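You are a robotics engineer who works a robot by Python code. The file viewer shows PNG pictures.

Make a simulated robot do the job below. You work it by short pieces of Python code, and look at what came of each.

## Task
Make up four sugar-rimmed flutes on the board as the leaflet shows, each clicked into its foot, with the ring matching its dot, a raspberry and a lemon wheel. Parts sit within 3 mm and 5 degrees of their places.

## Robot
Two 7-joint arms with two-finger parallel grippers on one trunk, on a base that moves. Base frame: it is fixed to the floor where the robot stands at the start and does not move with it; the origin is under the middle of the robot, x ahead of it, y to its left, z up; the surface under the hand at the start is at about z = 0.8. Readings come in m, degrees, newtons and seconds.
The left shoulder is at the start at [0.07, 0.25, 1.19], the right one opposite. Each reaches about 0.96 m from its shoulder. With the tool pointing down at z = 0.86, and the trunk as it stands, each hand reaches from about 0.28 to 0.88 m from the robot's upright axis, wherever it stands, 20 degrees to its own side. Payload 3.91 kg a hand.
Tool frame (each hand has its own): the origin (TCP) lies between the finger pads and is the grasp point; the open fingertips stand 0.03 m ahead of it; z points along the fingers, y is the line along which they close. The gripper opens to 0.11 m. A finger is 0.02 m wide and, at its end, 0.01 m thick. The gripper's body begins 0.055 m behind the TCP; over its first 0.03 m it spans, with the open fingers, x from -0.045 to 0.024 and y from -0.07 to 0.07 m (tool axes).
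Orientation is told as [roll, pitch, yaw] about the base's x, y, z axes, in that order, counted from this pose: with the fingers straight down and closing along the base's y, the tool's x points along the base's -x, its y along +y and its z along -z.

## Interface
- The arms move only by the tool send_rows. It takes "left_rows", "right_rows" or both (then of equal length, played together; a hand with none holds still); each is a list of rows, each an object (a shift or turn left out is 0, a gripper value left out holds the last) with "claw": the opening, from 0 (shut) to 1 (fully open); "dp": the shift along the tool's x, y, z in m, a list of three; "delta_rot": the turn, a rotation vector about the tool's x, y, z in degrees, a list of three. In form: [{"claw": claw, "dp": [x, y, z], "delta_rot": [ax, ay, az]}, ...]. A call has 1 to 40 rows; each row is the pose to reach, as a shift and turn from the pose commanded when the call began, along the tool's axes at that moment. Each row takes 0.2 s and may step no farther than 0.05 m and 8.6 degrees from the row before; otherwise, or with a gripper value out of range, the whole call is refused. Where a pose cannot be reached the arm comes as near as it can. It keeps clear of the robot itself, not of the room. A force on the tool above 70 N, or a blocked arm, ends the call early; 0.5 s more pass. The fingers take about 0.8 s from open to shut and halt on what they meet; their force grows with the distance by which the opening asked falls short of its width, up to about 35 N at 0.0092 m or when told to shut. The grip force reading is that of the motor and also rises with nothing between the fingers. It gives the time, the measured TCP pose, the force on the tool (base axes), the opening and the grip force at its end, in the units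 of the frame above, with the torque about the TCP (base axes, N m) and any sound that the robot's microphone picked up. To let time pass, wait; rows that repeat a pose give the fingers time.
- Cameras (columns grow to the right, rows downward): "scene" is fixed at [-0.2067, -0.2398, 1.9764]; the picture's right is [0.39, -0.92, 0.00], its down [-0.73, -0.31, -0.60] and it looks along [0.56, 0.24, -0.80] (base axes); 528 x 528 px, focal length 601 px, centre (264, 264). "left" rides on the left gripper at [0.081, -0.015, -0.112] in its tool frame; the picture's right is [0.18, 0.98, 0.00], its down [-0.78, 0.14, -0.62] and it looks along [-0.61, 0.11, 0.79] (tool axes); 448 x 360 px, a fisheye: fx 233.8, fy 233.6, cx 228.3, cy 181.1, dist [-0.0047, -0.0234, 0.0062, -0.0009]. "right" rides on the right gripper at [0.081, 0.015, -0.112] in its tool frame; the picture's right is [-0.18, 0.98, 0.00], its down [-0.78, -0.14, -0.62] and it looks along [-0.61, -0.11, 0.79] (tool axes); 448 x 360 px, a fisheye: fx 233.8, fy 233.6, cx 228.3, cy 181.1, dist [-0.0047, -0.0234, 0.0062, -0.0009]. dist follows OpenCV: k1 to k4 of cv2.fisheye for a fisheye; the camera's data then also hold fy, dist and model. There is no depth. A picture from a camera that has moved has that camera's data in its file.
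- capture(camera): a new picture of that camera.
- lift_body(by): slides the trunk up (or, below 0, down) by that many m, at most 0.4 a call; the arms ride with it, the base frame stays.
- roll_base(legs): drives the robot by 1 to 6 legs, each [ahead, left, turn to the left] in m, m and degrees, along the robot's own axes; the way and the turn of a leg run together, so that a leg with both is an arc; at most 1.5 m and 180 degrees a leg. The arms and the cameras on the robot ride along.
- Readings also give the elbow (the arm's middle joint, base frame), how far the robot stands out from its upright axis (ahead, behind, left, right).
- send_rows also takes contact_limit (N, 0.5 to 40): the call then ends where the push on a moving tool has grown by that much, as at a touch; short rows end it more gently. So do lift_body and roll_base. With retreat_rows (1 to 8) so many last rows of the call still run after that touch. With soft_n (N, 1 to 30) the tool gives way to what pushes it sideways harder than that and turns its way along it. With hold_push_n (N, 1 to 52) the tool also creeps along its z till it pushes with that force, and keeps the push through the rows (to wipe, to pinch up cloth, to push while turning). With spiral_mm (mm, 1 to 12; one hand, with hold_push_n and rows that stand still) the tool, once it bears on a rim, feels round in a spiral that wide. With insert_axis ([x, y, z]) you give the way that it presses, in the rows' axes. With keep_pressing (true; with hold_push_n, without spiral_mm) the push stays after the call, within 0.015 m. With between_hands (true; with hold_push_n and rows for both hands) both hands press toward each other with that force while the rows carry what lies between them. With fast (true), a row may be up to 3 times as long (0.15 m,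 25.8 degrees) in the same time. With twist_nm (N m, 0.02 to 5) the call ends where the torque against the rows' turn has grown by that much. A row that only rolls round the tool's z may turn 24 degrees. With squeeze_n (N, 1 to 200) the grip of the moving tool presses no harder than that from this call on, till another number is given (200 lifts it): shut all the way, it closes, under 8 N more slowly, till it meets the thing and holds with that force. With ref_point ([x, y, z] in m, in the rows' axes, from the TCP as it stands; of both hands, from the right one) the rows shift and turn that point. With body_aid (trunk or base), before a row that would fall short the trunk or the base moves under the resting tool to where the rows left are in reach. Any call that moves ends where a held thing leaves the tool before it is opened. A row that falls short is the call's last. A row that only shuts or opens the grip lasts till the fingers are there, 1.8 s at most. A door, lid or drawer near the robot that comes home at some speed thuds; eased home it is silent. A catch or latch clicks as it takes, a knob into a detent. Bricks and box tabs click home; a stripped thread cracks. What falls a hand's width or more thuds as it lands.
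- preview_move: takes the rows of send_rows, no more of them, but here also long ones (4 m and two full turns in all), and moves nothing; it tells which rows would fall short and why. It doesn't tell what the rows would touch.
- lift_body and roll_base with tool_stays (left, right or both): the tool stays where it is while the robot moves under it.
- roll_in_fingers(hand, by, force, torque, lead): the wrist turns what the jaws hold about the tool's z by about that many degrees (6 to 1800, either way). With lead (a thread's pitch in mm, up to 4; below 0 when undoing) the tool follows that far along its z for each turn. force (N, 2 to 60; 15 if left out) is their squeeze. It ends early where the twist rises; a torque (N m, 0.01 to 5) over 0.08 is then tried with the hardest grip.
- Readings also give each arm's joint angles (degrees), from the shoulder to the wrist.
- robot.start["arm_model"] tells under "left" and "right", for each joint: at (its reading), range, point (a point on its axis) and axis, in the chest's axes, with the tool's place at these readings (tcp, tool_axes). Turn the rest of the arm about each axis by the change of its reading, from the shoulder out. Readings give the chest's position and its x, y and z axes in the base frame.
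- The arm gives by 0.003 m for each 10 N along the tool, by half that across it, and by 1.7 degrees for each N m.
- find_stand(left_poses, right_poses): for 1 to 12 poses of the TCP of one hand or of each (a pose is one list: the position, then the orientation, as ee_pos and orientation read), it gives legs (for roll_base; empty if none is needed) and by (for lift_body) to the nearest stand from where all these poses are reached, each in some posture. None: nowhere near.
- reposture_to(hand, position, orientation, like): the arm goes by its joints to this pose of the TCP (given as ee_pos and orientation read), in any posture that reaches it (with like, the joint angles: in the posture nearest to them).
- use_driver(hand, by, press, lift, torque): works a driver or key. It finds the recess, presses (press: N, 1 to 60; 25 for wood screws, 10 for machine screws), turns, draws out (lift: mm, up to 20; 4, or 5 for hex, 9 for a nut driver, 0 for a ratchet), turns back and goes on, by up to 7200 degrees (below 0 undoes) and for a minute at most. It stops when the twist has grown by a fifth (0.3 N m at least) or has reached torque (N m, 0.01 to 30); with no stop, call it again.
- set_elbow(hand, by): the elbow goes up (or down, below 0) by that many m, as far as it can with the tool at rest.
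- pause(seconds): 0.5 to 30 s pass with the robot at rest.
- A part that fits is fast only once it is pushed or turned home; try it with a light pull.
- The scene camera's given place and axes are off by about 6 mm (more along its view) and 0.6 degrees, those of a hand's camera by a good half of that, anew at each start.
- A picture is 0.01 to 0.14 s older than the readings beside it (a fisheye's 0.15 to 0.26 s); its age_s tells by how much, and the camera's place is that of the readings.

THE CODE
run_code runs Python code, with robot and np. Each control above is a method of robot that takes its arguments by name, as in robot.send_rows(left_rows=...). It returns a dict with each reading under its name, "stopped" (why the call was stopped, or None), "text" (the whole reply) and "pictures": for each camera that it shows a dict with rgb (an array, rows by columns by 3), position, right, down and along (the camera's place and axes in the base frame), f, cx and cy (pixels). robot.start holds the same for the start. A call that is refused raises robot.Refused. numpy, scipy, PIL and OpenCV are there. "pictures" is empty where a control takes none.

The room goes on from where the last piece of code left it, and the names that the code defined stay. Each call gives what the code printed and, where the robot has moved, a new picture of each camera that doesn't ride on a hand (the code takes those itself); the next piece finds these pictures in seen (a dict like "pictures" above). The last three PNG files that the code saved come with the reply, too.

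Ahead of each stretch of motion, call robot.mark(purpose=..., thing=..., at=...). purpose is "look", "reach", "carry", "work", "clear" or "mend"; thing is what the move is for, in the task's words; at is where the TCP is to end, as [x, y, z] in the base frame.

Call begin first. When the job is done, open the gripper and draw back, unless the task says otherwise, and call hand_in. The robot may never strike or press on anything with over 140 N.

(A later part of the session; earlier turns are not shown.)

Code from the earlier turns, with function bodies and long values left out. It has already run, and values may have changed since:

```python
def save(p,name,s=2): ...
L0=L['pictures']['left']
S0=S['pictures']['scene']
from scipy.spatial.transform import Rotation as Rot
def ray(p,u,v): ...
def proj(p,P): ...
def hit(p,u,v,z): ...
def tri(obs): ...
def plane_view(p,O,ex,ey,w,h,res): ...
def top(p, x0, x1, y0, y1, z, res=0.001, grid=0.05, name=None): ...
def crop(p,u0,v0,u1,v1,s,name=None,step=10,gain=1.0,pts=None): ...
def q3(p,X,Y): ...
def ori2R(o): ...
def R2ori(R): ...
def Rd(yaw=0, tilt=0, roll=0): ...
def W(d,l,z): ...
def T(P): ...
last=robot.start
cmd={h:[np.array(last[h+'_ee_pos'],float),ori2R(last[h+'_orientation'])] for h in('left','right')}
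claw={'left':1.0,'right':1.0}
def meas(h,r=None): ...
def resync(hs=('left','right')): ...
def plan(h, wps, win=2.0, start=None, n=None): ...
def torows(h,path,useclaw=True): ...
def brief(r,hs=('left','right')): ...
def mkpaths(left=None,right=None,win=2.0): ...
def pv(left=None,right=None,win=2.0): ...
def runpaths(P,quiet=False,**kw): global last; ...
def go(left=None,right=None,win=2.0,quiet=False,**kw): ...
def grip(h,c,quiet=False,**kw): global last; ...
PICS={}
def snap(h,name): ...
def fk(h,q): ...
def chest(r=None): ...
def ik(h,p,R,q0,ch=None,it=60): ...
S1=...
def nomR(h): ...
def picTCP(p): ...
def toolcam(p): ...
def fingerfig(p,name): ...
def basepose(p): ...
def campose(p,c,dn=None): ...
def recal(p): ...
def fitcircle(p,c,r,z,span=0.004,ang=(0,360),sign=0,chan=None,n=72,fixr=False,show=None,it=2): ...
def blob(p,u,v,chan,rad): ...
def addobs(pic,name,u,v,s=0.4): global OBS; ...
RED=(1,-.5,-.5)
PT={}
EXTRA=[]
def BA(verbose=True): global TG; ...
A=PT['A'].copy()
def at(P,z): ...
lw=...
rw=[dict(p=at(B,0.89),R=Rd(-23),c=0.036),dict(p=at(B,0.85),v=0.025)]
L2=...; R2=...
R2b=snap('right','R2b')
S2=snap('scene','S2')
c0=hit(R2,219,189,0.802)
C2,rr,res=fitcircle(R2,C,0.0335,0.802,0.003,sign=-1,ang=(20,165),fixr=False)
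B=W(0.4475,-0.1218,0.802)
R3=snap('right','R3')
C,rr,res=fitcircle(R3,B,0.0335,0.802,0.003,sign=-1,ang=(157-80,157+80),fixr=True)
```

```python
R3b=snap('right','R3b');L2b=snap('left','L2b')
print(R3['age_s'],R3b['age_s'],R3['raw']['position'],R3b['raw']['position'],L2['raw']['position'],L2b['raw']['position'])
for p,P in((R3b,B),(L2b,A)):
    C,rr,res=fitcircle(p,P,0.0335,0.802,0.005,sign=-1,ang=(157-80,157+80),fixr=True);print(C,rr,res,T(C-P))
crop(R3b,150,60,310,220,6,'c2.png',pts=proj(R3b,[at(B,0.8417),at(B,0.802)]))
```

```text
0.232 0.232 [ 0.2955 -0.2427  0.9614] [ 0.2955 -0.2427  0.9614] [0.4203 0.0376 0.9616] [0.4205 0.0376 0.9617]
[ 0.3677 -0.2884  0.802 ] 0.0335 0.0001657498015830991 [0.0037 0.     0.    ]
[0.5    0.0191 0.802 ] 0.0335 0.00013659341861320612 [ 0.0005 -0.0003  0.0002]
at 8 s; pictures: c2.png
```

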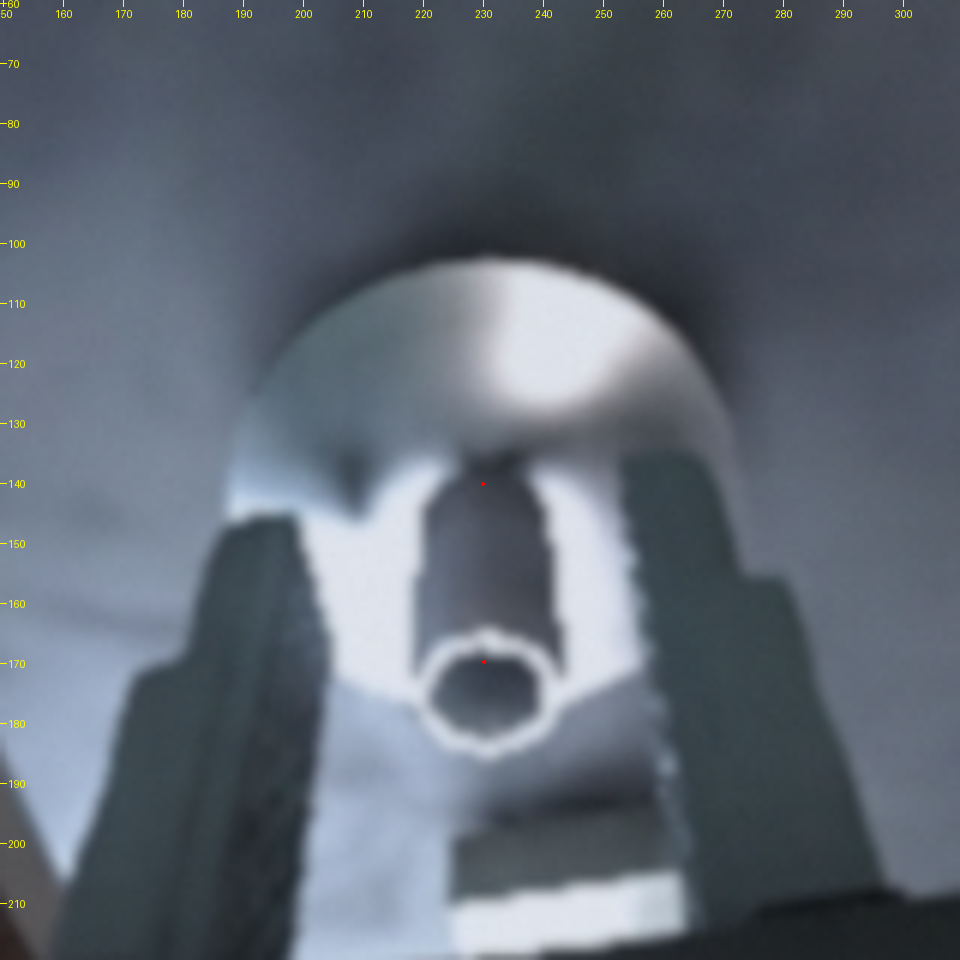

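```python
robot.mark(purpose='reach',thing='feet',at=list(at(B,0.85)))
last=robot.send_rows(left_rows=[{'claw':0}],right_rows=[{'claw':0}],squeeze_n=20);claw.update(left=0,right=0);brief(last)
R4=snap('right','R4');L4=snap('left','L4')
for p,P,n in((R4,B,'c2.png'),(L4,A,'c1.png')):
    C,rr,res=fitcircle(p,P,0.0335,0.802,0.005,sign=-1,ang=(157-70,157+70),fixr=True);print(C,rr,res,T(C-P),'in tool',p['bp'][1].T@(C-p['bp'][0]))
    crop(p,150,60,310,220,6,n,pts=proj(p,[at(P,0.8417),at(P,0.802)]))
```

```text
t 9.2 stopped None
left p [0.4987 0.0194 0.8513] T [0.4515 0.2127 0.8513] ori [0.0, 0.2, -23.3] err mm [-1.  -0.2  1.3] deg 0.36 
   F [-1.1, -0.4, -1.8] tq [-0.02, 0.01, 0.0] open 0.0161 grip 20.7 q [69.0, 22.3, -87.8, 103.9, -110.3, 89.1, -121.7] elbowT [0.2409 0.5205 1.0537]
right p [ 0.3633 -0.2872  0.8498] T [ 0.4466 -0.1224  0.8498] ori [-0.1, 0.2, -22.7] err mm [-1.  -0.2 -0.2] deg 0.37 
   F [-1.1, 0.3, 2.4] tq [-0.05, 0.03, 0.03] open 0.016 grip 20.9 q [62.2, 69.4, -89.3, 135.7, -115.2, 79.7, -88.6] elbowT [ 0.4346 -0.4859  1.1148]
  >> left joints allow a turn about the tool's z of: [50.0, -310.0]
  >> right joints allow a turn about the tool's z of: [260.0, -80.0]
  ** left_mean force [0.16, 0.07, 0.12]
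  ** right_mean force [-0.32, -0.35, 0.72]
  ** left joints allow a turn about the tool's z of [50.0, -310.0]
  ** right joints allow a turn about the tool's z of [260.0, -80.0]
[ 0.3645 -0.2879  0.802 ] 0.0335 0.00014310050784242107 [ 0.0005 -0.0008  0.    ] in tool [-0.0012 -0.0001  0.0478]
[0.5007 0.0194 0.802 ] 0.0335 0.00011457743163937847 [0.001  0.0002 0.0002] in tool [-0.0015  0.0004  0.0487]
at 9 s; pictures: scene, c2.png, c1.png
```

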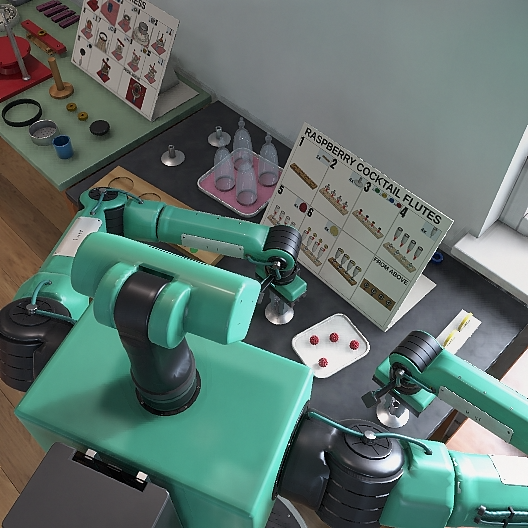

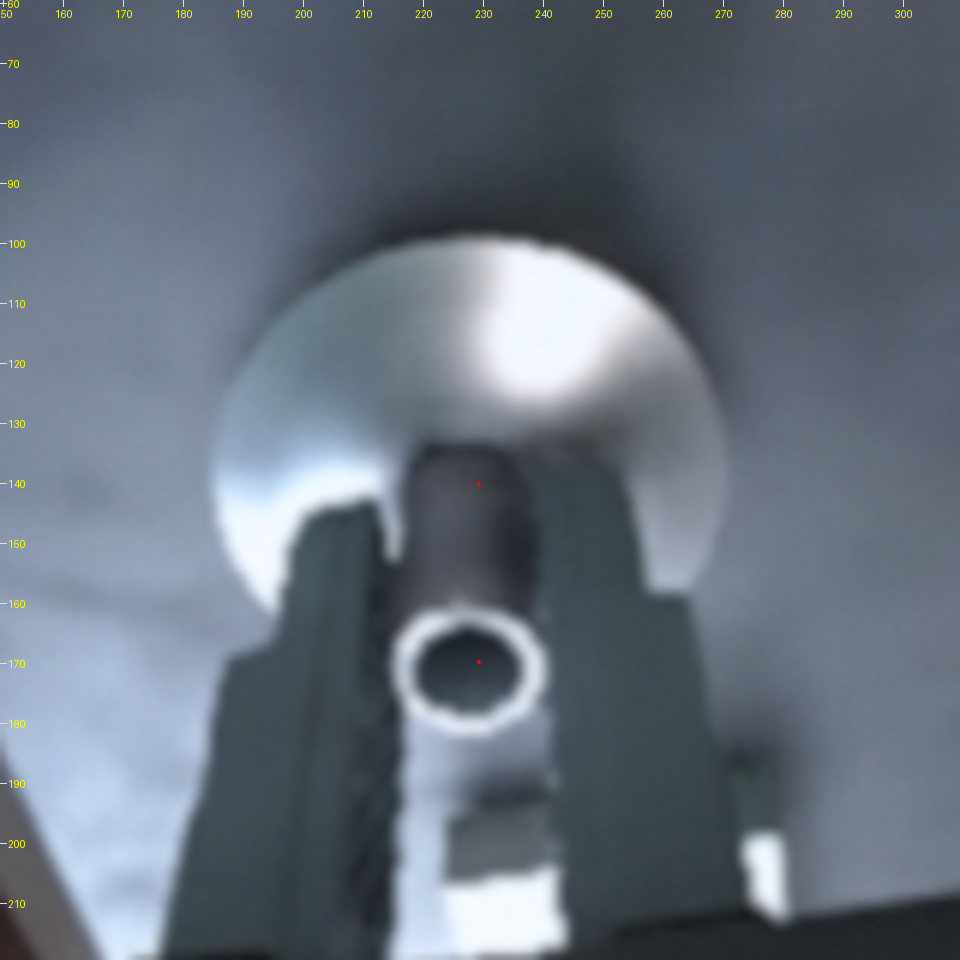

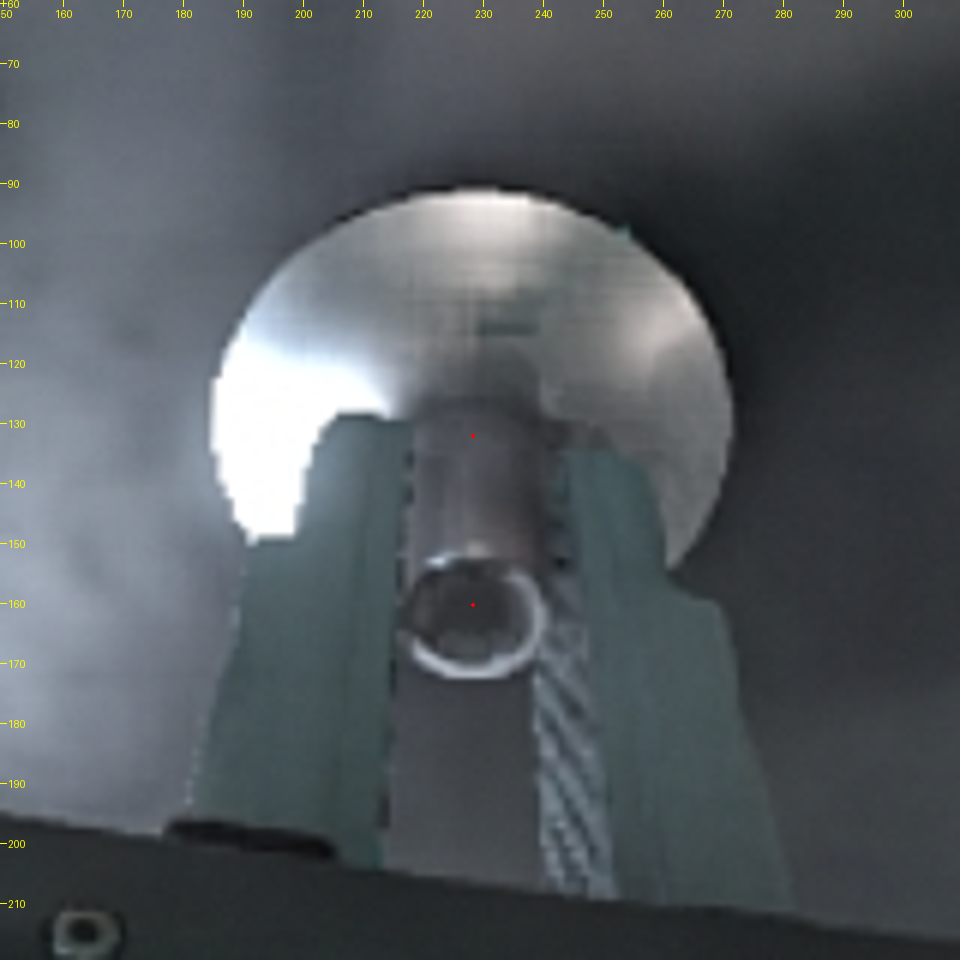

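```python
save(L4,'L4.png',2);save(R4,'R4.png',2)
top(S1,0.55,1.25,-0.45,0.75,0.8,name='topS.png')
REC={}
bd=PT['dr']-PT['dg'];bd[2]=0;print(np.linalg.norm(bd),np.degrees(np.arctan2(bd[1],bd[0])))
bd/=np.linalg.norm(bd);bn=np.array([bd[1],-bd[0],0])
for k in('dg','dy','db','dr'):
    for p in(L0,S0):
        C,rr,res=fitcircle(p,PT[k]+0.051*bn,0.035,0.8226,0.004,sign=1,ang=(0,360));print(k,C,rr,res,(C-PT[k])@bn,(C-PT[k])@bd)
```

```text
0.29937281048231323 76.15532570531389
dg [0.621  0.2637 0.8226] 0.03430286933458901 0.00023889168625129307 0.04822498662053662 -1.0364923969226231e-05
dg [0.6214 0.2631 0.8226] 0.03421434919308469 0.00027771983292788774 0.04871586697786101 -0.0005214890789820028
dy [0.6447 0.3602 0.8226] 0.034257937411152226 0.0002449748954926524 0.048405336194017906 -0.0002692926427584838
dy [0.6446 0.3602 0.8226] 0.03447941448868524 0.0003155069445712704 0.04823945049372582 -0.00034259870230986185
db [0.6686 0.4571 0.8226] 0.03430124352507283 0.00035481374769266705 0.04821575331132068 -0.0002140337207201673
db [0.6688 0.457  0.8226] 0.034361406531641076 0.00026177225473174266 0.048422974749941734 -0.00029207496106848816
dr [0.6924 0.5535 0.8226] 0.03448223205303556 0.00028654717884947294 0.04823049677171249 -0.0009176311977661665
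dr [0.6929 0.5536 0.8226] 0.0344248293094204 0.00028025022719946335 0.04864466156439911 -0.0006405411841902761
at 9 s; pictures: L4.png, R4.png, topS.png
```

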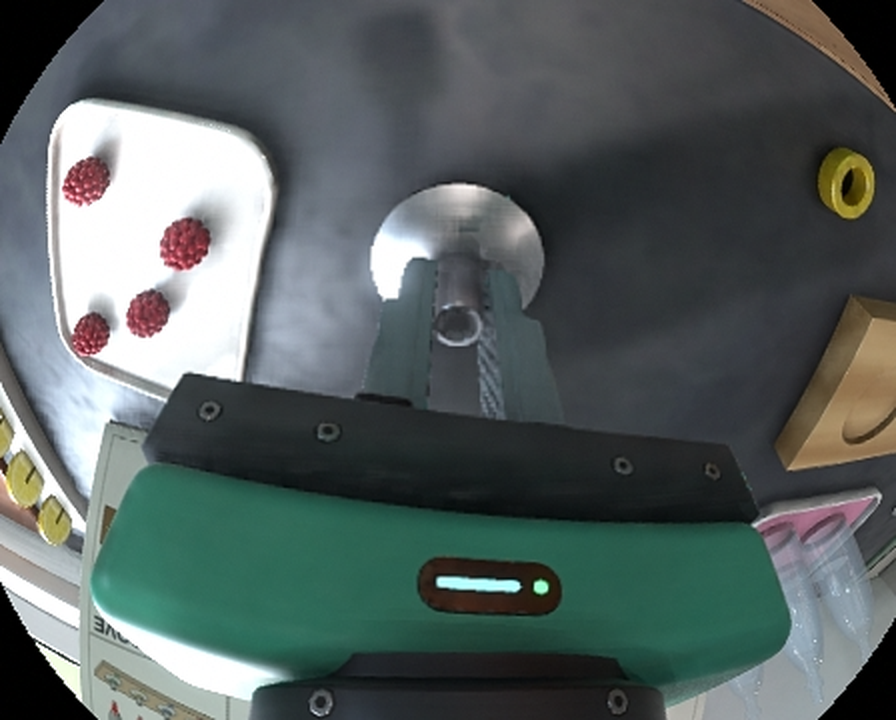

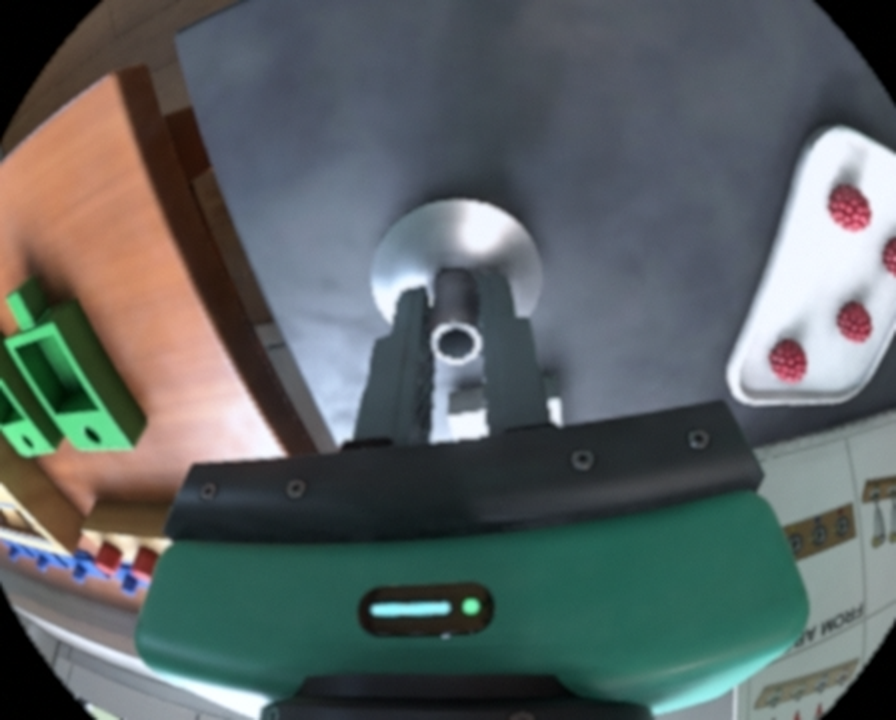

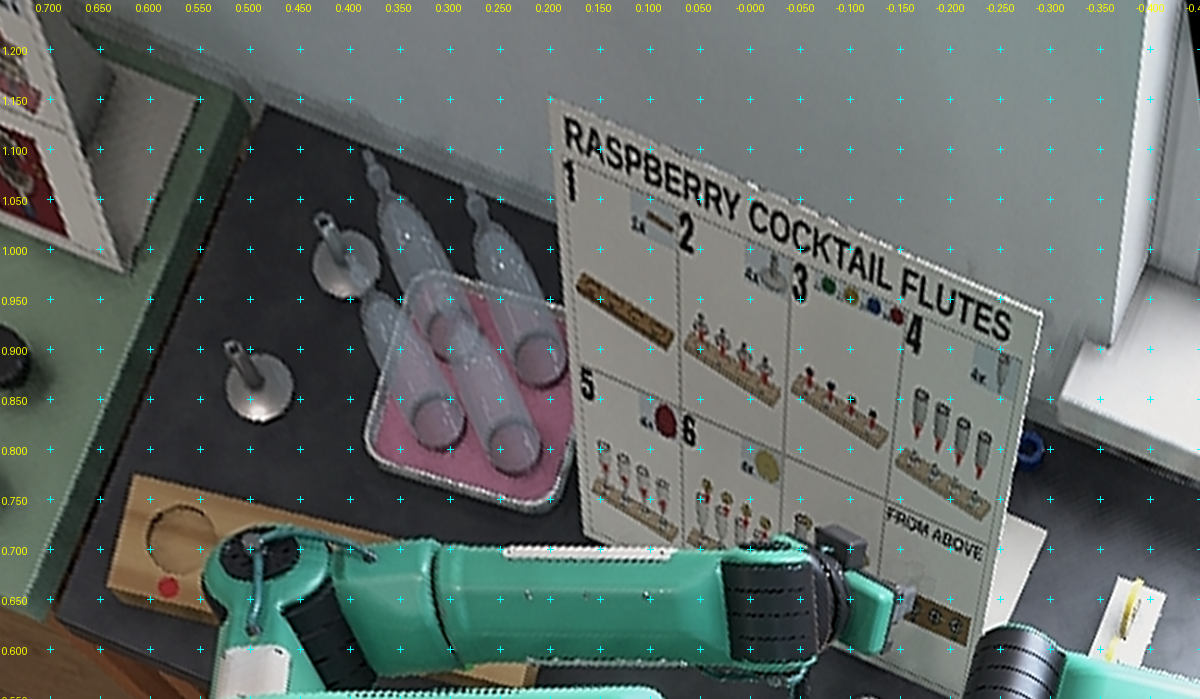

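```python
def inhand(p,C): 
    return p['bp'][1].T@(C-p['bp'][0])
lw=[dict(p=at(A,0.90),v=0.03),dict(p=[0.43,0.185,0.925],R=Rd(0))]
rw=[dict(p=at(B,0.90),v=0.03),dict(p=[0.45,-0.03,0.925],R=Rd(10))]
r=pv(left=lw,right=rw)
if 'short' not in r['text']:
    robot.mark(purpose='carry',thing='feet to the board',at=[0.669,0.457,0.925])
    go(left=lw,right=rw)
    if not last['stopped']:
        last=robot.roll_base(legs=[[0.115,0.487,-23]]);resync();brief(last);print(last['robot x, y, heading'],last['stands out'])
        L5=snap('left','L5');R5=snap('right','R5');save(L5,'L5.png',2);save(R5,'R5.png',2)
```

```text
rows 10 every row is in reach
t 12.4 stopped None
left p [0.4297 0.184  0.9265] T [0.3236 0.3373 0.9265] ori [-0.1, 0.1, 0.2] err mm [-0.3 -1.   1.5] deg 0.25 
   F [-0.1, 0.2, -1.2] tq [0.0, 0.01, 0.02] open 0.0161 grip 20.3 q [70.2, 49.6, -80.5, 129.0, -103.5, 93.4, -102.0] elbowT [0.0924 0.6272 1.0988]
right p [ 0.4496 -0.0287  0.924 ] T [0.4251 0.1493 0.924 ] ori [-0.1, -0.4, 10.0] err mm [-0.4  1.3 -1. ] deg 0.41 
   F [-0.2, -0.7, -0.1] tq [0.03, 0.01, 0.04] open 0.0159 grip 20.8 q [74.8, 24.7, -85.9, 116.4, -104.0, 94.0, -99.3] elbowT [ 0.5535 -0.2006  1.0954]
  >> left joints allow a turn about the tool's z of: [70.0, -280.0]
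  >> right joints allow a turn about the tool's z of: [280.0, -70.0]
  ** left joints allow a turn about the tool's z of [70.0, -280.0]
  ** right joints allow a turn about the tool's z of [280.0, -70.0]
t 15.7 stopped None
left p [0.6769 0.4601 0.9257] T [0.4433 0.688  0.9257] ori [-0.3, 0.1, -22.7] err mm [0. 0. 0.] deg 0.00 
   F [0.0, 0.4, 0.0] tq [-0.01, -0.01, -0.03] open 0.0161 grip 20.4 q [70.2, 49.7, -80.5, 129.0, -103.5, 93.4, -102.1] elbowT [0.34   1.046  1.1041]
right p [0.6132 0.2557 0.9249] T [0.4645 0.475  0.9249] ori [-0.2, 0.0, -12.6] err mm [0. 0. 0.] deg 0.00 
   F [1.0, 0.1, -0.9] tq [-0.03, 0.04, -0.03] open 0.0159 grip 20.5 q [74.8, 24.6, -85.9, 116.0, -103.5, 94.1, -99.6] elbowT [0.4456 0.1059 1.0927]
[0.2072, 0.4554, -22.7] [0.51, 0.29, 0.617, 0.463]
at 16 s; pictures: scene, L5.png, R5.png
```

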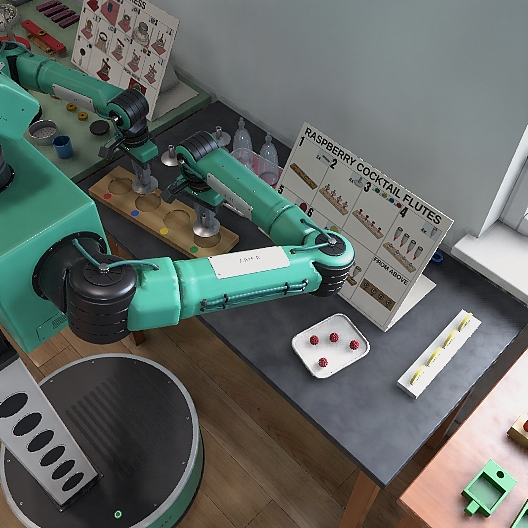

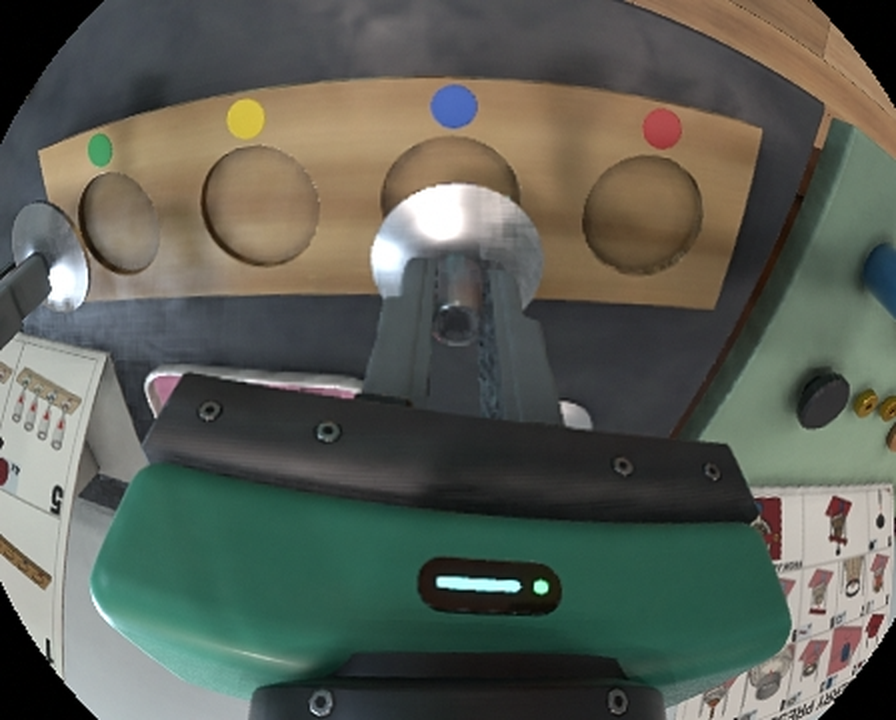

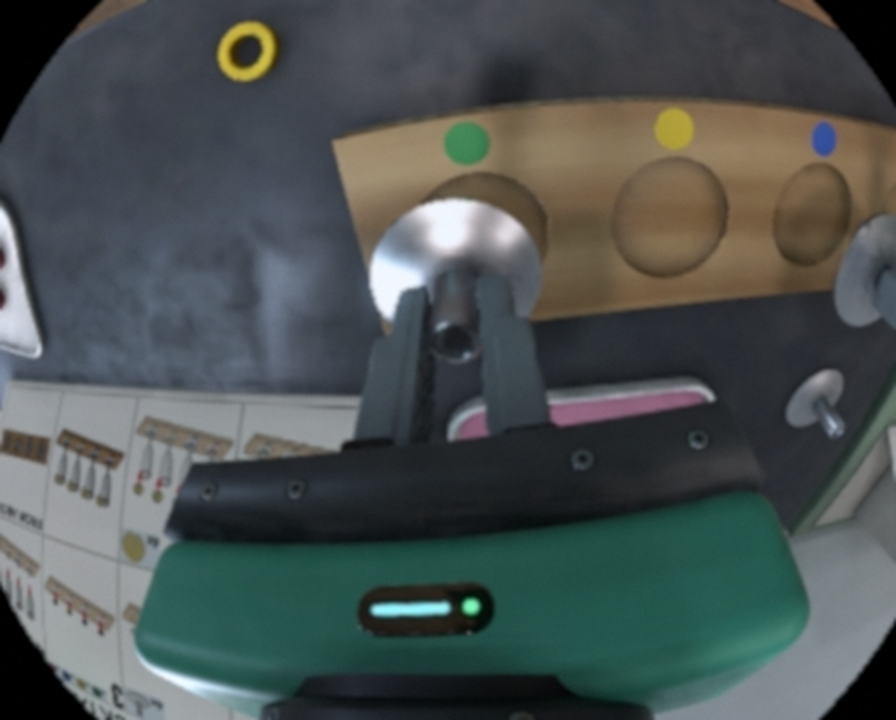

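```python
DCH={'dg':(-1,1,0),'dy':(0,1,-1),'db':(-1,0,1),'dr':(1,-1,0)}
def dotobs(pic,keys=('dg','dy','db','dr'),s=0.3):
    p=PICS[pic]
    for k in keys:
        u,v=proj(p,PT[k]);rad=np.linalg.norm(proj(p,PT[k]+[[0.0095,0,0],[0,0.0095,0]])-[u,v],axis=1).max()+3
        u2,v2=blob(p,u,v,DCH[k],rad);C,rr,res=fitcircle(p,hit(p,u2,v2,PT[k][2]),0.0095,PT[k][2],0.003,sign=-1,chan=DCH[k],n=36)
        uv=proj(p,C);addobs(pic,k,*uv,s);print(pic,k,np.round([u,v,u2,v2,*uv],1),round(rr,4))
dotobs('L5');dotobs('R5',('dg','dy','db'))
for pic,nm in(('S1','C'),('S1','D')):
    p=PICS[pic];g={'C':(518,473),'D':(658,415)}[nm];C,rr,res=fitcircle(p,hit(p,g[0]/3,g[1]/3,0.802),0.0335,0.802,0.005,sign=-1,fixr=True);print(nm,C,res);addobs(pic,nm,*proj(p,C),0.4)
for pic,nm,P in(('L4','A',A),):
    p=PICS[pic];C,rr,res=fitcircle(p,P,0.0335,0.802,0.004,sign=-1,ang=(157-70,157+70),fixr=True);addobs(pic,nm,*proj(p,C),0.5)
addobs('L4','Atop',228.0,162.0,0.5)
for k in('b1','b2','b3','b4'):
    addobs('L4',k,*blob(L4,*proj(L4,PT[k]),RED,15),0.6)
for k in('b2','b3','b4'):
    addobs('R4',k,*blob(R4,*proj(R4,PT[k]),RED,14),0.6)
C,rr,res=fitcircle(R5,PT['yring'],0.016,0.808,0.003,sign=-1,chan=(0,1,-1));print('yring',C,rr,res);addobs('R5','yring',*proj(R5,C),1.0)
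EXTRA[:]=[lambda P:np.r_[(P['dy']-(2*P['dg']+P['dr'])/3)[:2],(P['db']-(P['dg']+2*P['dr'])/3)[:2],np.linalg.norm(P['dr']-P['dg'])-0.3]/np.r_[[0.0001]*4,0.0005]]
BA()
```

```text
L5 dg [47.9 74.2 49.6 74.7 49.3 74.8] 0.0101
L5 dy [120.7  57.7 122.6  58.9 122.4  59. ] 0.0103
L5 db [225.3  51.4 226.5  52.9 226.4  52.9] 0.0103
L5 dr [330.9  62.8 330.6  64.  330.7  64. ] 0.0103
R5 dg [231.8  69.9 232.8  71.4 232.6  71.4] 0.0101
R5 dy [336.2  62.4 336.8  63.8 336.9  63.9] 0.0104
R5 db [411.2  68.1 411.5  69.2 411.6  69.2] 0.0102
C [0.8615 0.4897 0.802 ] 0.00027467347379140955
D [0.9842 0.4028 0.802 ] 0.00029267823699631254
yring [0.484  0.1988 0.808 ] 0.015864153672185802 0.00011523040995935728
S0 {'b1': (-0.1, -0.3), 'b2': (0.1, -0.1), 'b3': (0.2, -0.1), 'b4': (-0.1, -0.1), 'dg': (0.0, 0.0), 'dy': (0.1, -0.1), 'db': (-0.0, 0.1), 'dr': (-0.0, 0.1), 'A': (-0.0, -0.0), 'Btop': (-0.0, 0.2), 'Atop': (-0.3, -0.1), 'leafBL': (-0.6, -0.0), 'leafBR': (-0.5, 1.1)}
L0 {'b1': (-0.3, -0.0), 'b2': (-0.4, -0.1), 'dg': (0.1, 0.1), 'dy': (0.0, 0.1), 'db': (-0.0, 0.1), 'dr': (-0.1, -0.1), 'A': (-0.0, -0.0), 'Atop': (-0.1, 0.3), 'leafBL': (-0.2, -0.1), 'leafBR': (-0.6, -0.6), 'yring': (-0.4, 0.1)}
R0 {'b2': (0.1, -0.0), 'b3': (0.1, -0.2), 'dg': (-0.3, -0.1), 'A': (-0.1, 0.0), 'Atop': (0.4, 0.2), 'leafBL': (-0.3, 0.3), 'leafBR': (-0.1, 0.4), 'yring': (0.3, -0.4)}
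R1 {'b1': (0.1, -0.2), 'b2': (-0.1, 0.0), 'b3': (-0.2, 0.0), 'b4': (-0.2, -0.0), 'B': (0.0, 0.1), 'Btop': (0.0, -0.0)}
L1 {'leafBR': (0.3, 0.3)}
L5 {'dg': (-0.0, 0.0), 'dy': (-0.1, -0.0), 'db': (-0.1, -0.0), 'dr': (0.2, 0.0)}
R5 {'dg': (0.1, -0.2), 'dy': (-0.2, 0.0), 'db': (-0.1, 0.0), 'yring': (0.2, -0.1)}
S1 {'C': (-0.0, 0.0), 'D': (-0.0, 0.0)}
L4 {'A': (-0.2, -0.1), 'Atop': (0.1, -0.1), 'b1': (-0.1, 0.1), 'b2': (0.3, -0.3), 'b3': (0.4, -0.2), 'b4': (0.0, 0.3)}
R4 {'b2': (0.1, 0.2), 'b3': (0.1, 0.1), 'b4': (0.2, -0.2)}
tool [[0.1, 0.3], [0.3, -0.6], [-0.1, -0.5], [0.5, 0.5], [-0.1, -0.0], [0.6, -0.5], [-0.1, -0.5], [0.4, -0.4], [0.1, -0.2], [0.8, 0.3], [-0.5, -0.0], [0.3, 0.6], [0.6, 0.4], [0.4, 1.4], [0.1, 0.0], [-0.2, -0.3], [0.1, 0.1], [-0.1, 0.2], [0.0, 0.4], [0.0, -0.1], [-0.4, -0.3], [0.2, 0.1]]
left [-3.1  0.7 -0.4] [-0.02 -0.29 -0.17] sd [0.6 0.3 1. ] [0.09 0.15 0.09]
right [1.2 0.2 0.9] [0.06 0.1  0.02] sd [0.6 0.3 1. ] [0.1  0.14 0.1 ]
scene [ 1.8  2.1 -1.8] [-0.09 -0.02 -0.17] sd [4.5 4.1 4.4] [0.17 0.22 0.1 ]
tool geo [ 0.0093  0.0301  0.0007  0.0234 -0.0639  0.0247  0.045 ] cost 20.393903657577404 132
A [0.5005 0.0193 0.8017] T [0.4532 0.2133] sd [0.8 0.5 1.4]
Atop [0.5005 0.0192 0.8417] T [0.4532 0.2132] sd [0.8 0.5 1.4]
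B [ 0.3282 -0.2511  0.8017] T [ 0.4002 -0.1029] sd [0.7 0.6 1.5]
Btop [ 0.3282 -0.2511  0.8417] T [ 0.4002 -0.1029] sd [0.7 0.6 1.4]
C [0.8626 0.4894 0.8017] T [0.6028 0.7876] sd [2.3 1.8 1.5]
D [0.9854 0.4024 0.8017] T [0.7499 0.7555] sd [2.8 2.  1.5]
b1 [ 0.4577 -0.081   0.8103] T [0.4529 0.1043] sd [0.8 0.6 1.2]
b2 [ 0.4809 -0.1197  0.8103] T [0.4895 0.0778] sd [0.8 0.6 1.2]
b3 [ 0.4805 -0.1668  0.8103] T [0.5075 0.0342] sd [0.9 0.6 1.2]
b4 [ 0.4129 -0.1178  0.8103] T [0.4261 0.0529] sd [0.7 0.6 1.2]
db [0.6236 0.4695 0.8212] T [0.3906 0.6758] sd [0.7 0.5 1.1]
dg [0.5757 0.2753 0.8212] T [0.4223 0.4783] sd [0.7 0.4 1.1]
dr [0.6475 0.5665 0.8211] T [0.3747 0.7745] sd [0.8 0.5 1.1]
dy [0.5996 0.3724 0.8211] T [0.4064 0.5771] sd [0.7 0.4 1.1]
leafBL [0.7128 0.1643 0.8056] T [0.592  0.4297] sd [2.6 1.6 3.7]
leafBR [ 0.5438 -0.2198  0.8024] T [0.5864 0.0101] sd [1.3 1.4 1.9]
yring [0.4836 0.1989 0.8073] T [0.3675 0.372 ] sd [1.2 1.1 2.8]
at 16 s; pictures: none, as the robot has not moved
```

```python
bd=PT['dr']-PT['dg'];bd[2]=0;bd/=np.linalg.norm(bd);bn=np.array([bd[1],-bd[0],0]);BY=np.degrees(np.arctan2(bn[1],bn[0]));print('board heading',BY)
ZB=0.8206
for p,ks in((L5,('dg','dy','db','dr')),(R5,('dg','dy','db'))):
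    for k in ks:
        full=not((p is L5 and k=='db') or (p is R5 and k=='dg'))
        C,rr,res=fitcircle(p,PT[k]+0.0485*bn,0.0345,ZB,0.003,sign=1,ang=(0,360) if full else (BY+180-55,BY+180+55),fixr=not full,show='c1.png' if (p is L5 and k=='dr') else None);print(k,C,round(rr,4),round(res,5),round((C-PT[k])@bn,4),round((C-PT[k])@bd,4))
def footinhand(p,zt):
    # fit foot disc in the tool frame at depth zt
    q=toolcam(p);F=np.diag([-1.,1,-1])
    for k in('position','right','down','along'): q[k]=F@q[k]
    C,rr,res=fitcircle(q,[0,0],0.0335,-zt,0.005,sign=-1,ang=(105,255),fixr=True);C2,r2,_=fitcircle(q,C,0.0335,-zt,0.003,sign=-1,ang=(80,280));return F@C,res,r2
print(footinhand(L4,0.049),footinhand(L5,0.049),footinhand(R4,0.048),footinhand(R5,0.048),sep='\n')
top(L5,0.55,0.78,0.2,0.65,ZB,0.0003,name='c2.png')
```

```text
board heading -13.85635315924873
dg [0.6229 0.2636 0.8206] 0.0344 0.00018 0.0486 -0.0
dy [0.6466 0.3608 0.8206] 0.0342 0.0001 0.0484 -0.0
db [0.6708 0.4576 0.8206] 0.0345 9e-05 0.0487 -0.0002
dr [0.6942 0.5547 0.8206] 0.0341 0.00016 0.0482 -0.0003
dg [0.6232 0.2633 0.8206] 0.0345 0.0001 0.049 -0.0002
dy [0.6467 0.3607 0.8206] 0.0344 0.00012 0.0486 -0.0001
db [0.6705 0.458  0.8206] 0.0341 0.00017 0.0483 0.0001
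(array([-0.0016,  0.0004,  0.049 ]), np.float64(0.0001360301497398307), np.float64(0.0333602839892028))
(array([-0.0015,  0.0003,  0.049 ]), np.float64(0.00010183954457540666), np.float64(0.03323453084152833))
(array([-0.0013, -0.0002,  0.048 ]), np.float64(0.00015091516460560145), np.float64(0.03316241740124095))
(array([-0.001 , -0.0006,  0.048 ]), np.float64(0.00012064710281297492), np.float64(0.033421955830920363))
at 16 s; pictures: c1.png, c2.png
```

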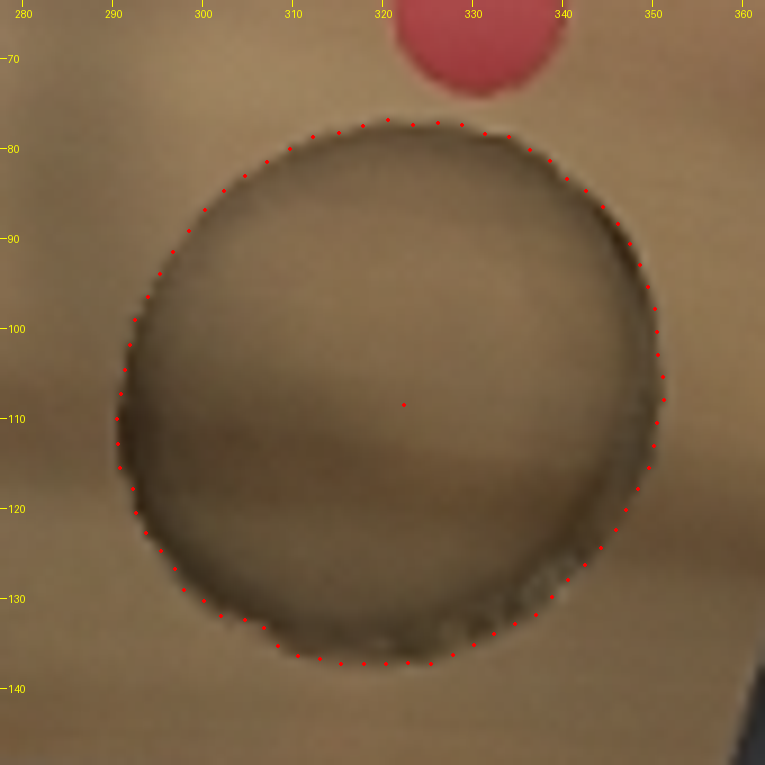

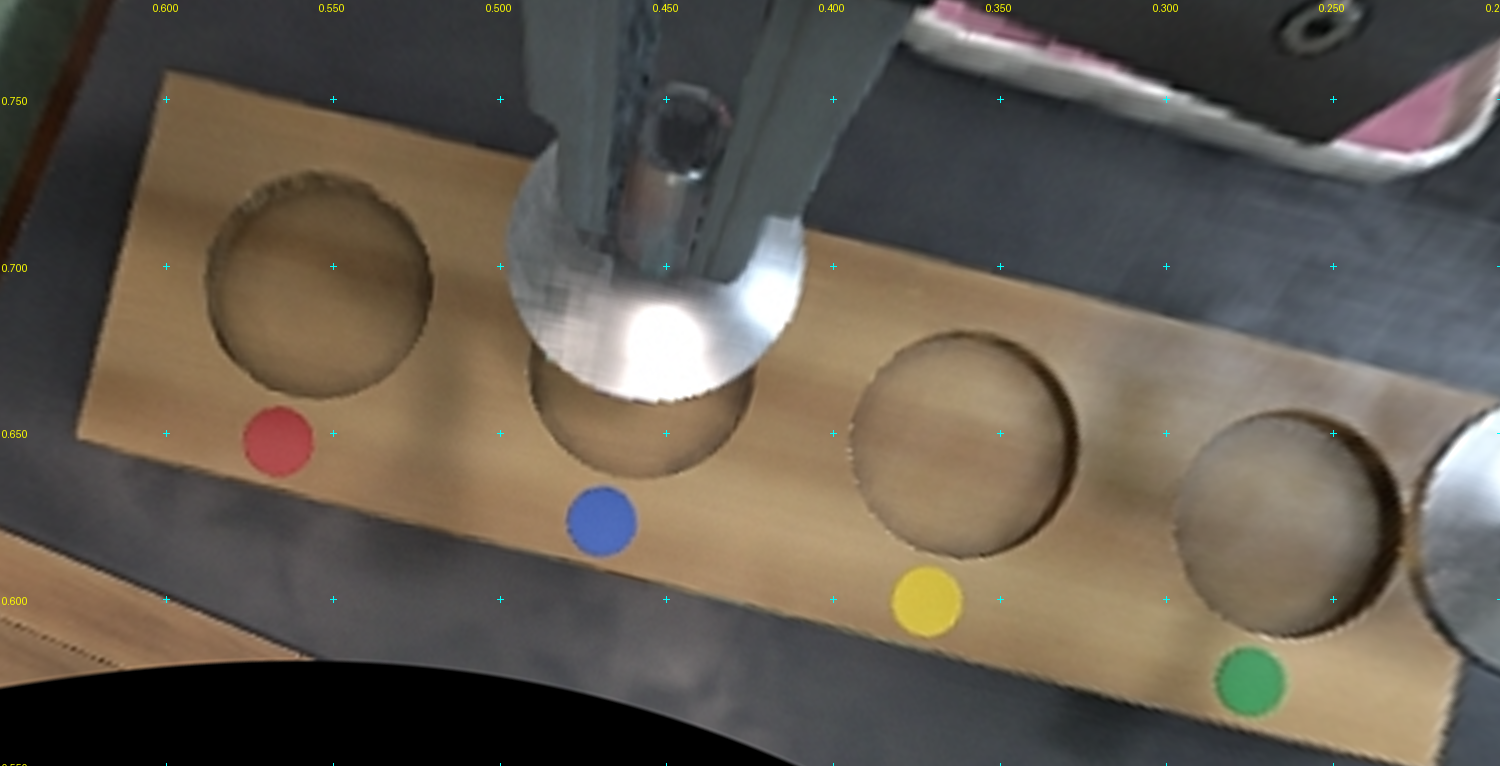

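```python
REC={k:at(PT['d'+k[0]]+0.0485*bn-0.0001*bd,ZB) for k in('green','yellow','blue','red')};print(REC)
def bestpose(p):
    P,R=p['bp'];dn=p.get('dn',np.zeros(6));return P+dn[:3],Rot.from_rotvec(dn[3:]).as_matrix()@R
cmd['left']=list(bestpose(L5));cmd['right']=list(bestpose(R5))
offL=np.array([-0.0015,0.0003,0.049]);offR=np.array([-0.0011,-0.0004,0.048])
RL=Rd(-22.7);RR=Rd(-12.6)
tL=at(REC['blue'],ZB+0.0022+0.004)-RL@offL;tR=at(REC['green'],ZB+0.0022+0.004)-RR@offR
print(tL,tR)
robot.mark(purpose='carry',thing='feet into the blue and green recesses',at=list(tL))
go(left=[dict(p=tL+[0,0,0.012],R=RL,v=0.025),dict(p=tL,v=0.008),dict(t=0.8)],right=[dict(p=tR+[0,0,0.012],R=RR,v=0.025),dict(p=tR,v=0.008),dict(t=0.8)],win=1.5)
def boardoffset(p,keys):
    # shift of the board seen in this picture against the map
    d=[]
    for k in keys:
        C,rr,res=fitcircle(p,PT[k],0.0102,PT[k][2],0.003,sign=-1,chan=DCH[k],n=36);d.append(C-PT[k])
    return np.array(d)
L6=snap('left','L6');R6=snap('right','R6')
for p,ks,off,k in((L6,('dy','db','dr'),offL,'blue'),(R6,('dg','dy'),offR,'green')):
    d=boardoffset(p,ks);P,R=p['bp'];print(d*1000);print('foot minus recess mm',(P+R@off-REC[k]-d.mean(0))*1000,footinhand(p,off[2])[0])
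crop(L6,130,30,330,200,5,'c1.png');crop(R6,130,30,330,200,5,'c2.png')
```

```text
{'green': array([0.6227, 0.2636, 0.8206]), 'yellow': array([0.6467, 0.3607, 0.8206]), 'blue': array([0.6706, 0.4577, 0.8206]), 'red': array([0.6946, 0.5548, 0.8206])}
[0.6691 0.458  0.8758] [0.6217 0.2642 0.8748]
t 17.1 stopped None
left p [0.6694 0.46   0.8762] T [0.4364 0.685  0.8762] ori [0.2, -0.1, -22.7] err mm [0.3 2.  0.4] deg 0.22 
   F [-0.2, 0.0, -0.7] tq [-0.04, 0.01, -0.03] open 0.0161 grip 20.4 q [65.4, 48.9, -84.1, 127.9, -110.8, 90.0, -101.7] elbowT [0.3368 1.0392 1.0781]
right p [0.6202 0.2642 0.8755] T [0.4677 0.4855 0.8755] ori [-0.1, 0.0, -12.6] err mm [-1.5  0.   0.7] deg 0.10 
   F [-0.3, -0.3, -0.5] tq [0.0, 0.0, 0.03] open 0.0159 grip 20.1 q [71.3, 22.9, -89.3, 112.4, -108.6, 90.6, -100.7] elbowT [0.4447 0.1168 1.0697]
  >> left joints allow a turn about the tool's z of: [70.0, -280.0]
  >> right joints allow a turn about the tool's z of: [280.0, -70.0]
  ** left joints allow a turn about the tool's z of [70.0, -280.0]
  ** right joints allow a turn about the tool's z of [280.0, -70.0]
[[-0.5568 -0.5635  0.    ]
 [-0.446  -0.5108  0.    ]
 [-0.2578 -0.3559  0.    ]]
foot minus recess mm [-0.1528  2.8118  6.0512] [-0.0015  0.0003  0.049 ]
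[[-1.0138 -1.4767  0.    ]
 [-0.8529 -0.5933  0.    ]]
foot minus recess mm [-0.3645  1.2381  6.7676] [-0.001  -0.0006  0.048 ]
at 17 s; pictures: scene, c1.png, c2.png
```

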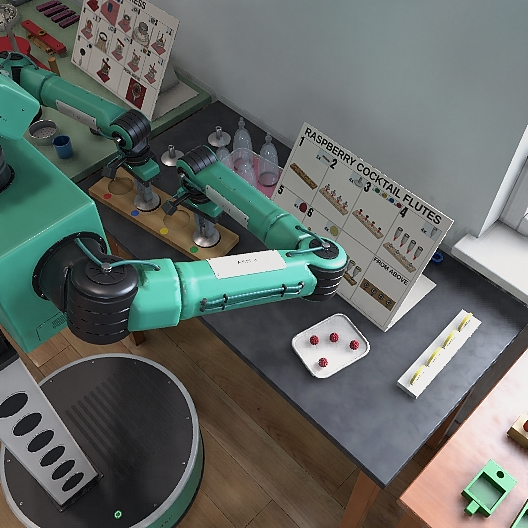

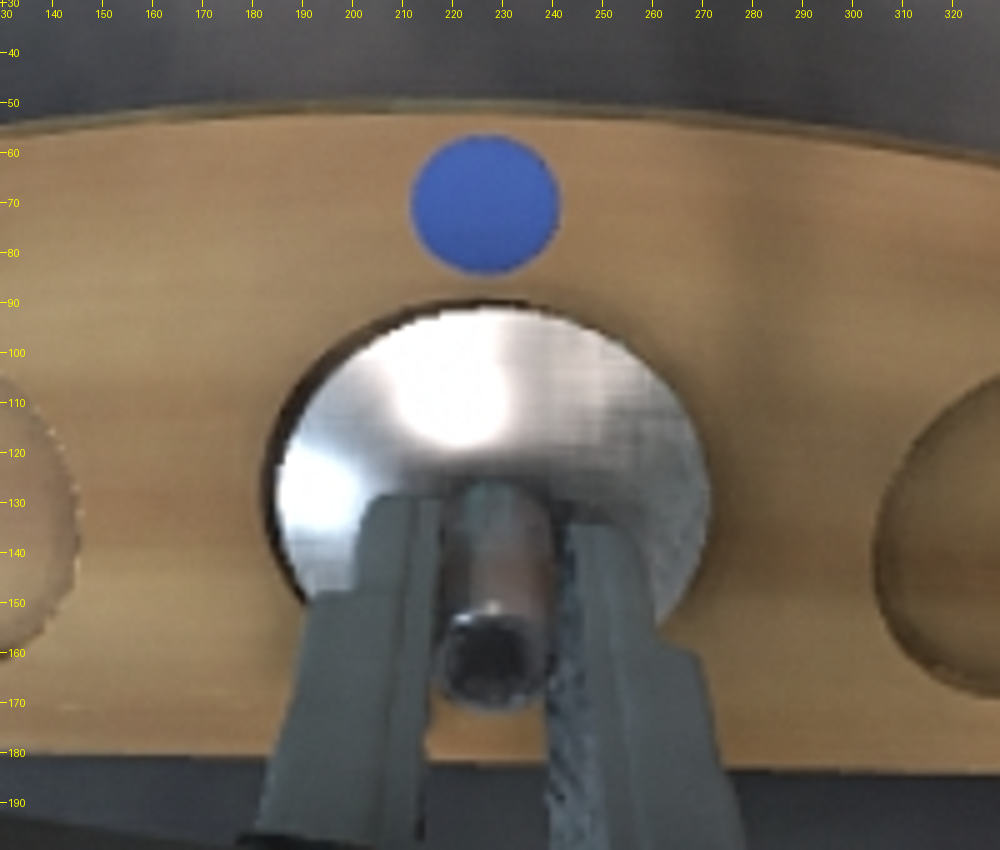

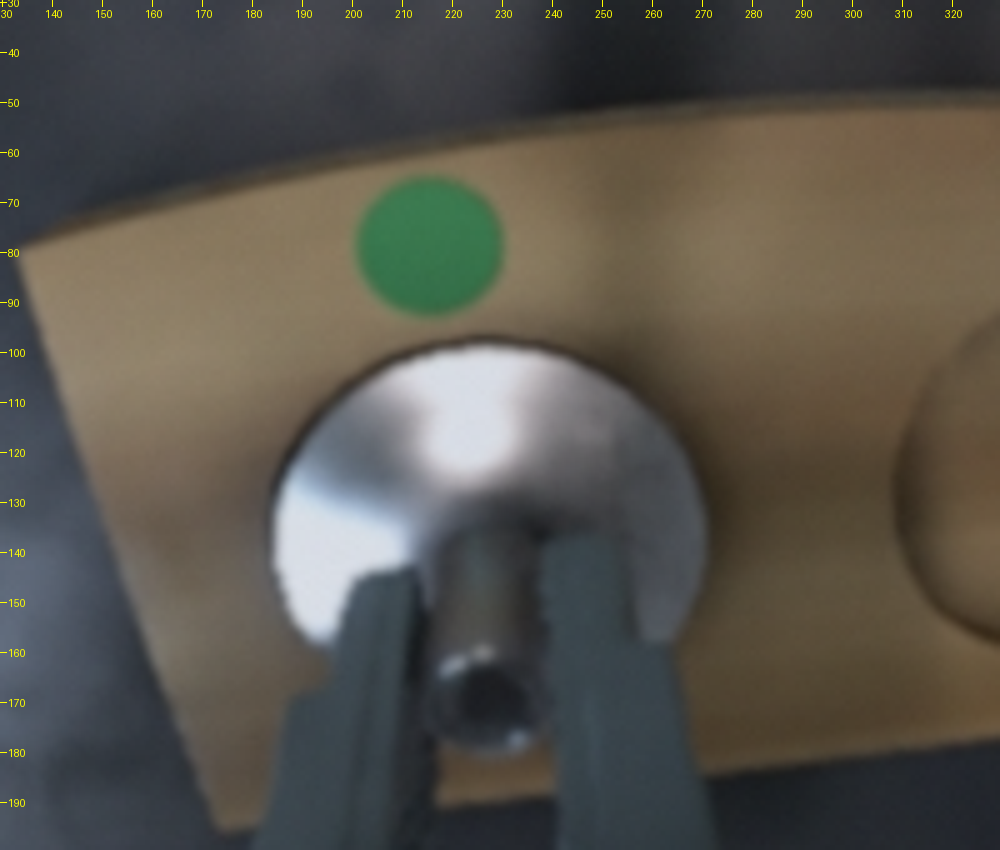

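```python
cL=cmd['left'][0]-np.array([-0.00015,0.0027,0]);cR=cmd['right'][0]-np.array([-0.0003,0.0011,0])
P={'left':[(cL+[0,0,-dz],cmd['left'][1],0) for dz in(0.001,0.002,0.005,0.008,0.0105,0.0115)],'right':[(cR+[0,0,-dz],cmd['right'][1],0) for dz in(0.001,0.002,0.005,0.008,0.0105,0.0115)]}
keep={h:[P[h][-1][0].copy(),P[h][-1][1]] for h in P}
robot.mark(purpose='carry',thing='feet into the blue and green recesses',at=list(cL-[0,0,0.011]))
r=runpaths(P,contact_limit=5)
L7=snap('left','L7');R7=snap('right','R7')
for p,ks,off,k in((L7,('dy','db','dr'),offL,'blue'),(R7,('dg','dy'),offR,'green')):
    d=boardoffset(p,ks);P_,R=p['bp'];print(d*1000);print('foot minus recess mm',(P_+R@off-REC[k]-d.mean(0))*1000,footinhand(p,off[2])[0])
crop(L7,130,30,330,200,5,'c1.png');crop(R7,130,30,330,200,5,'c2.png')
```

```text
t 18.8 stopped stopped in row 6 (right hand): the force on the tool changed by as much as was asked; the commanded pose now lies on the row's line, as far along as the tool got
left p [0.6693 0.4574 0.8681] T [0.4374 0.6826 0.8681] ori [0.2, -0.1, -22.7] err mm [0.  2.1 3.8] deg 0.22 
   F [-0.6, 0.5, -1.0] tq [-0.01, -0.01, 0.02] open 0.0161 grip 20.9 q [64.8, 48.1, -84.6, 126.9, -111.8, 89.5, -101.8] elbowT [0.3384 1.0362 1.0727]
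right p [0.6211 0.2632 0.8683] T [0.4689 0.485  0.8683] ori [-0.1, 0.0, -12.6] err mm [-0.9  0.1  5. ] deg 0.10 
   F [-0.7, -0.2, 0.3] tq [-0.02, 0.01, 0.01] open 0.0159 grip 20.4 q [70.8, 23.0, -89.8, 112.0, -109.3, 89.9, -101.1] elbowT [0.4391 0.1162 1.0686]
  >> left joints allow a turn about the tool's z of: [70.0, -290.0]
  >> right joints allow a turn about the tool's z of: [280.0, -70.0]
  >> stopped in row 6 (right hand): the force on the tool changed by as much as was asked; the commanded pose now lies on the row's line, as far along as the tool got
  ** left joints allow a turn about the tool's z of [70.0, -290.0]
  ** right joints allow a turn about the tool's z of [280.0, -70.0]
  ** stopped in row 6 (right hand) the force on the tool changed by as much as was asked; the commanded pose now lies on the row's line, as far along as the tool got
[[-1.0824  0.4896  0.    ]
 [-0.8787  0.6535  0.    ]
 [-0.6594  0.9947  0.    ]]
foot minus recess mm [ 0.892  -1.4736 -1.8644] [-0.0016  0.0004  0.049 ]
[[-0.9216 -1.2076  0.    ]
 [-0.7896 -0.4866  0.    ]]
foot minus recess mm [ 0.4357 -0.069  -0.5812] [-0.0013 -0.0007  0.048 ]
at 19 s; pictures: scene, c1.png, c2.png
```

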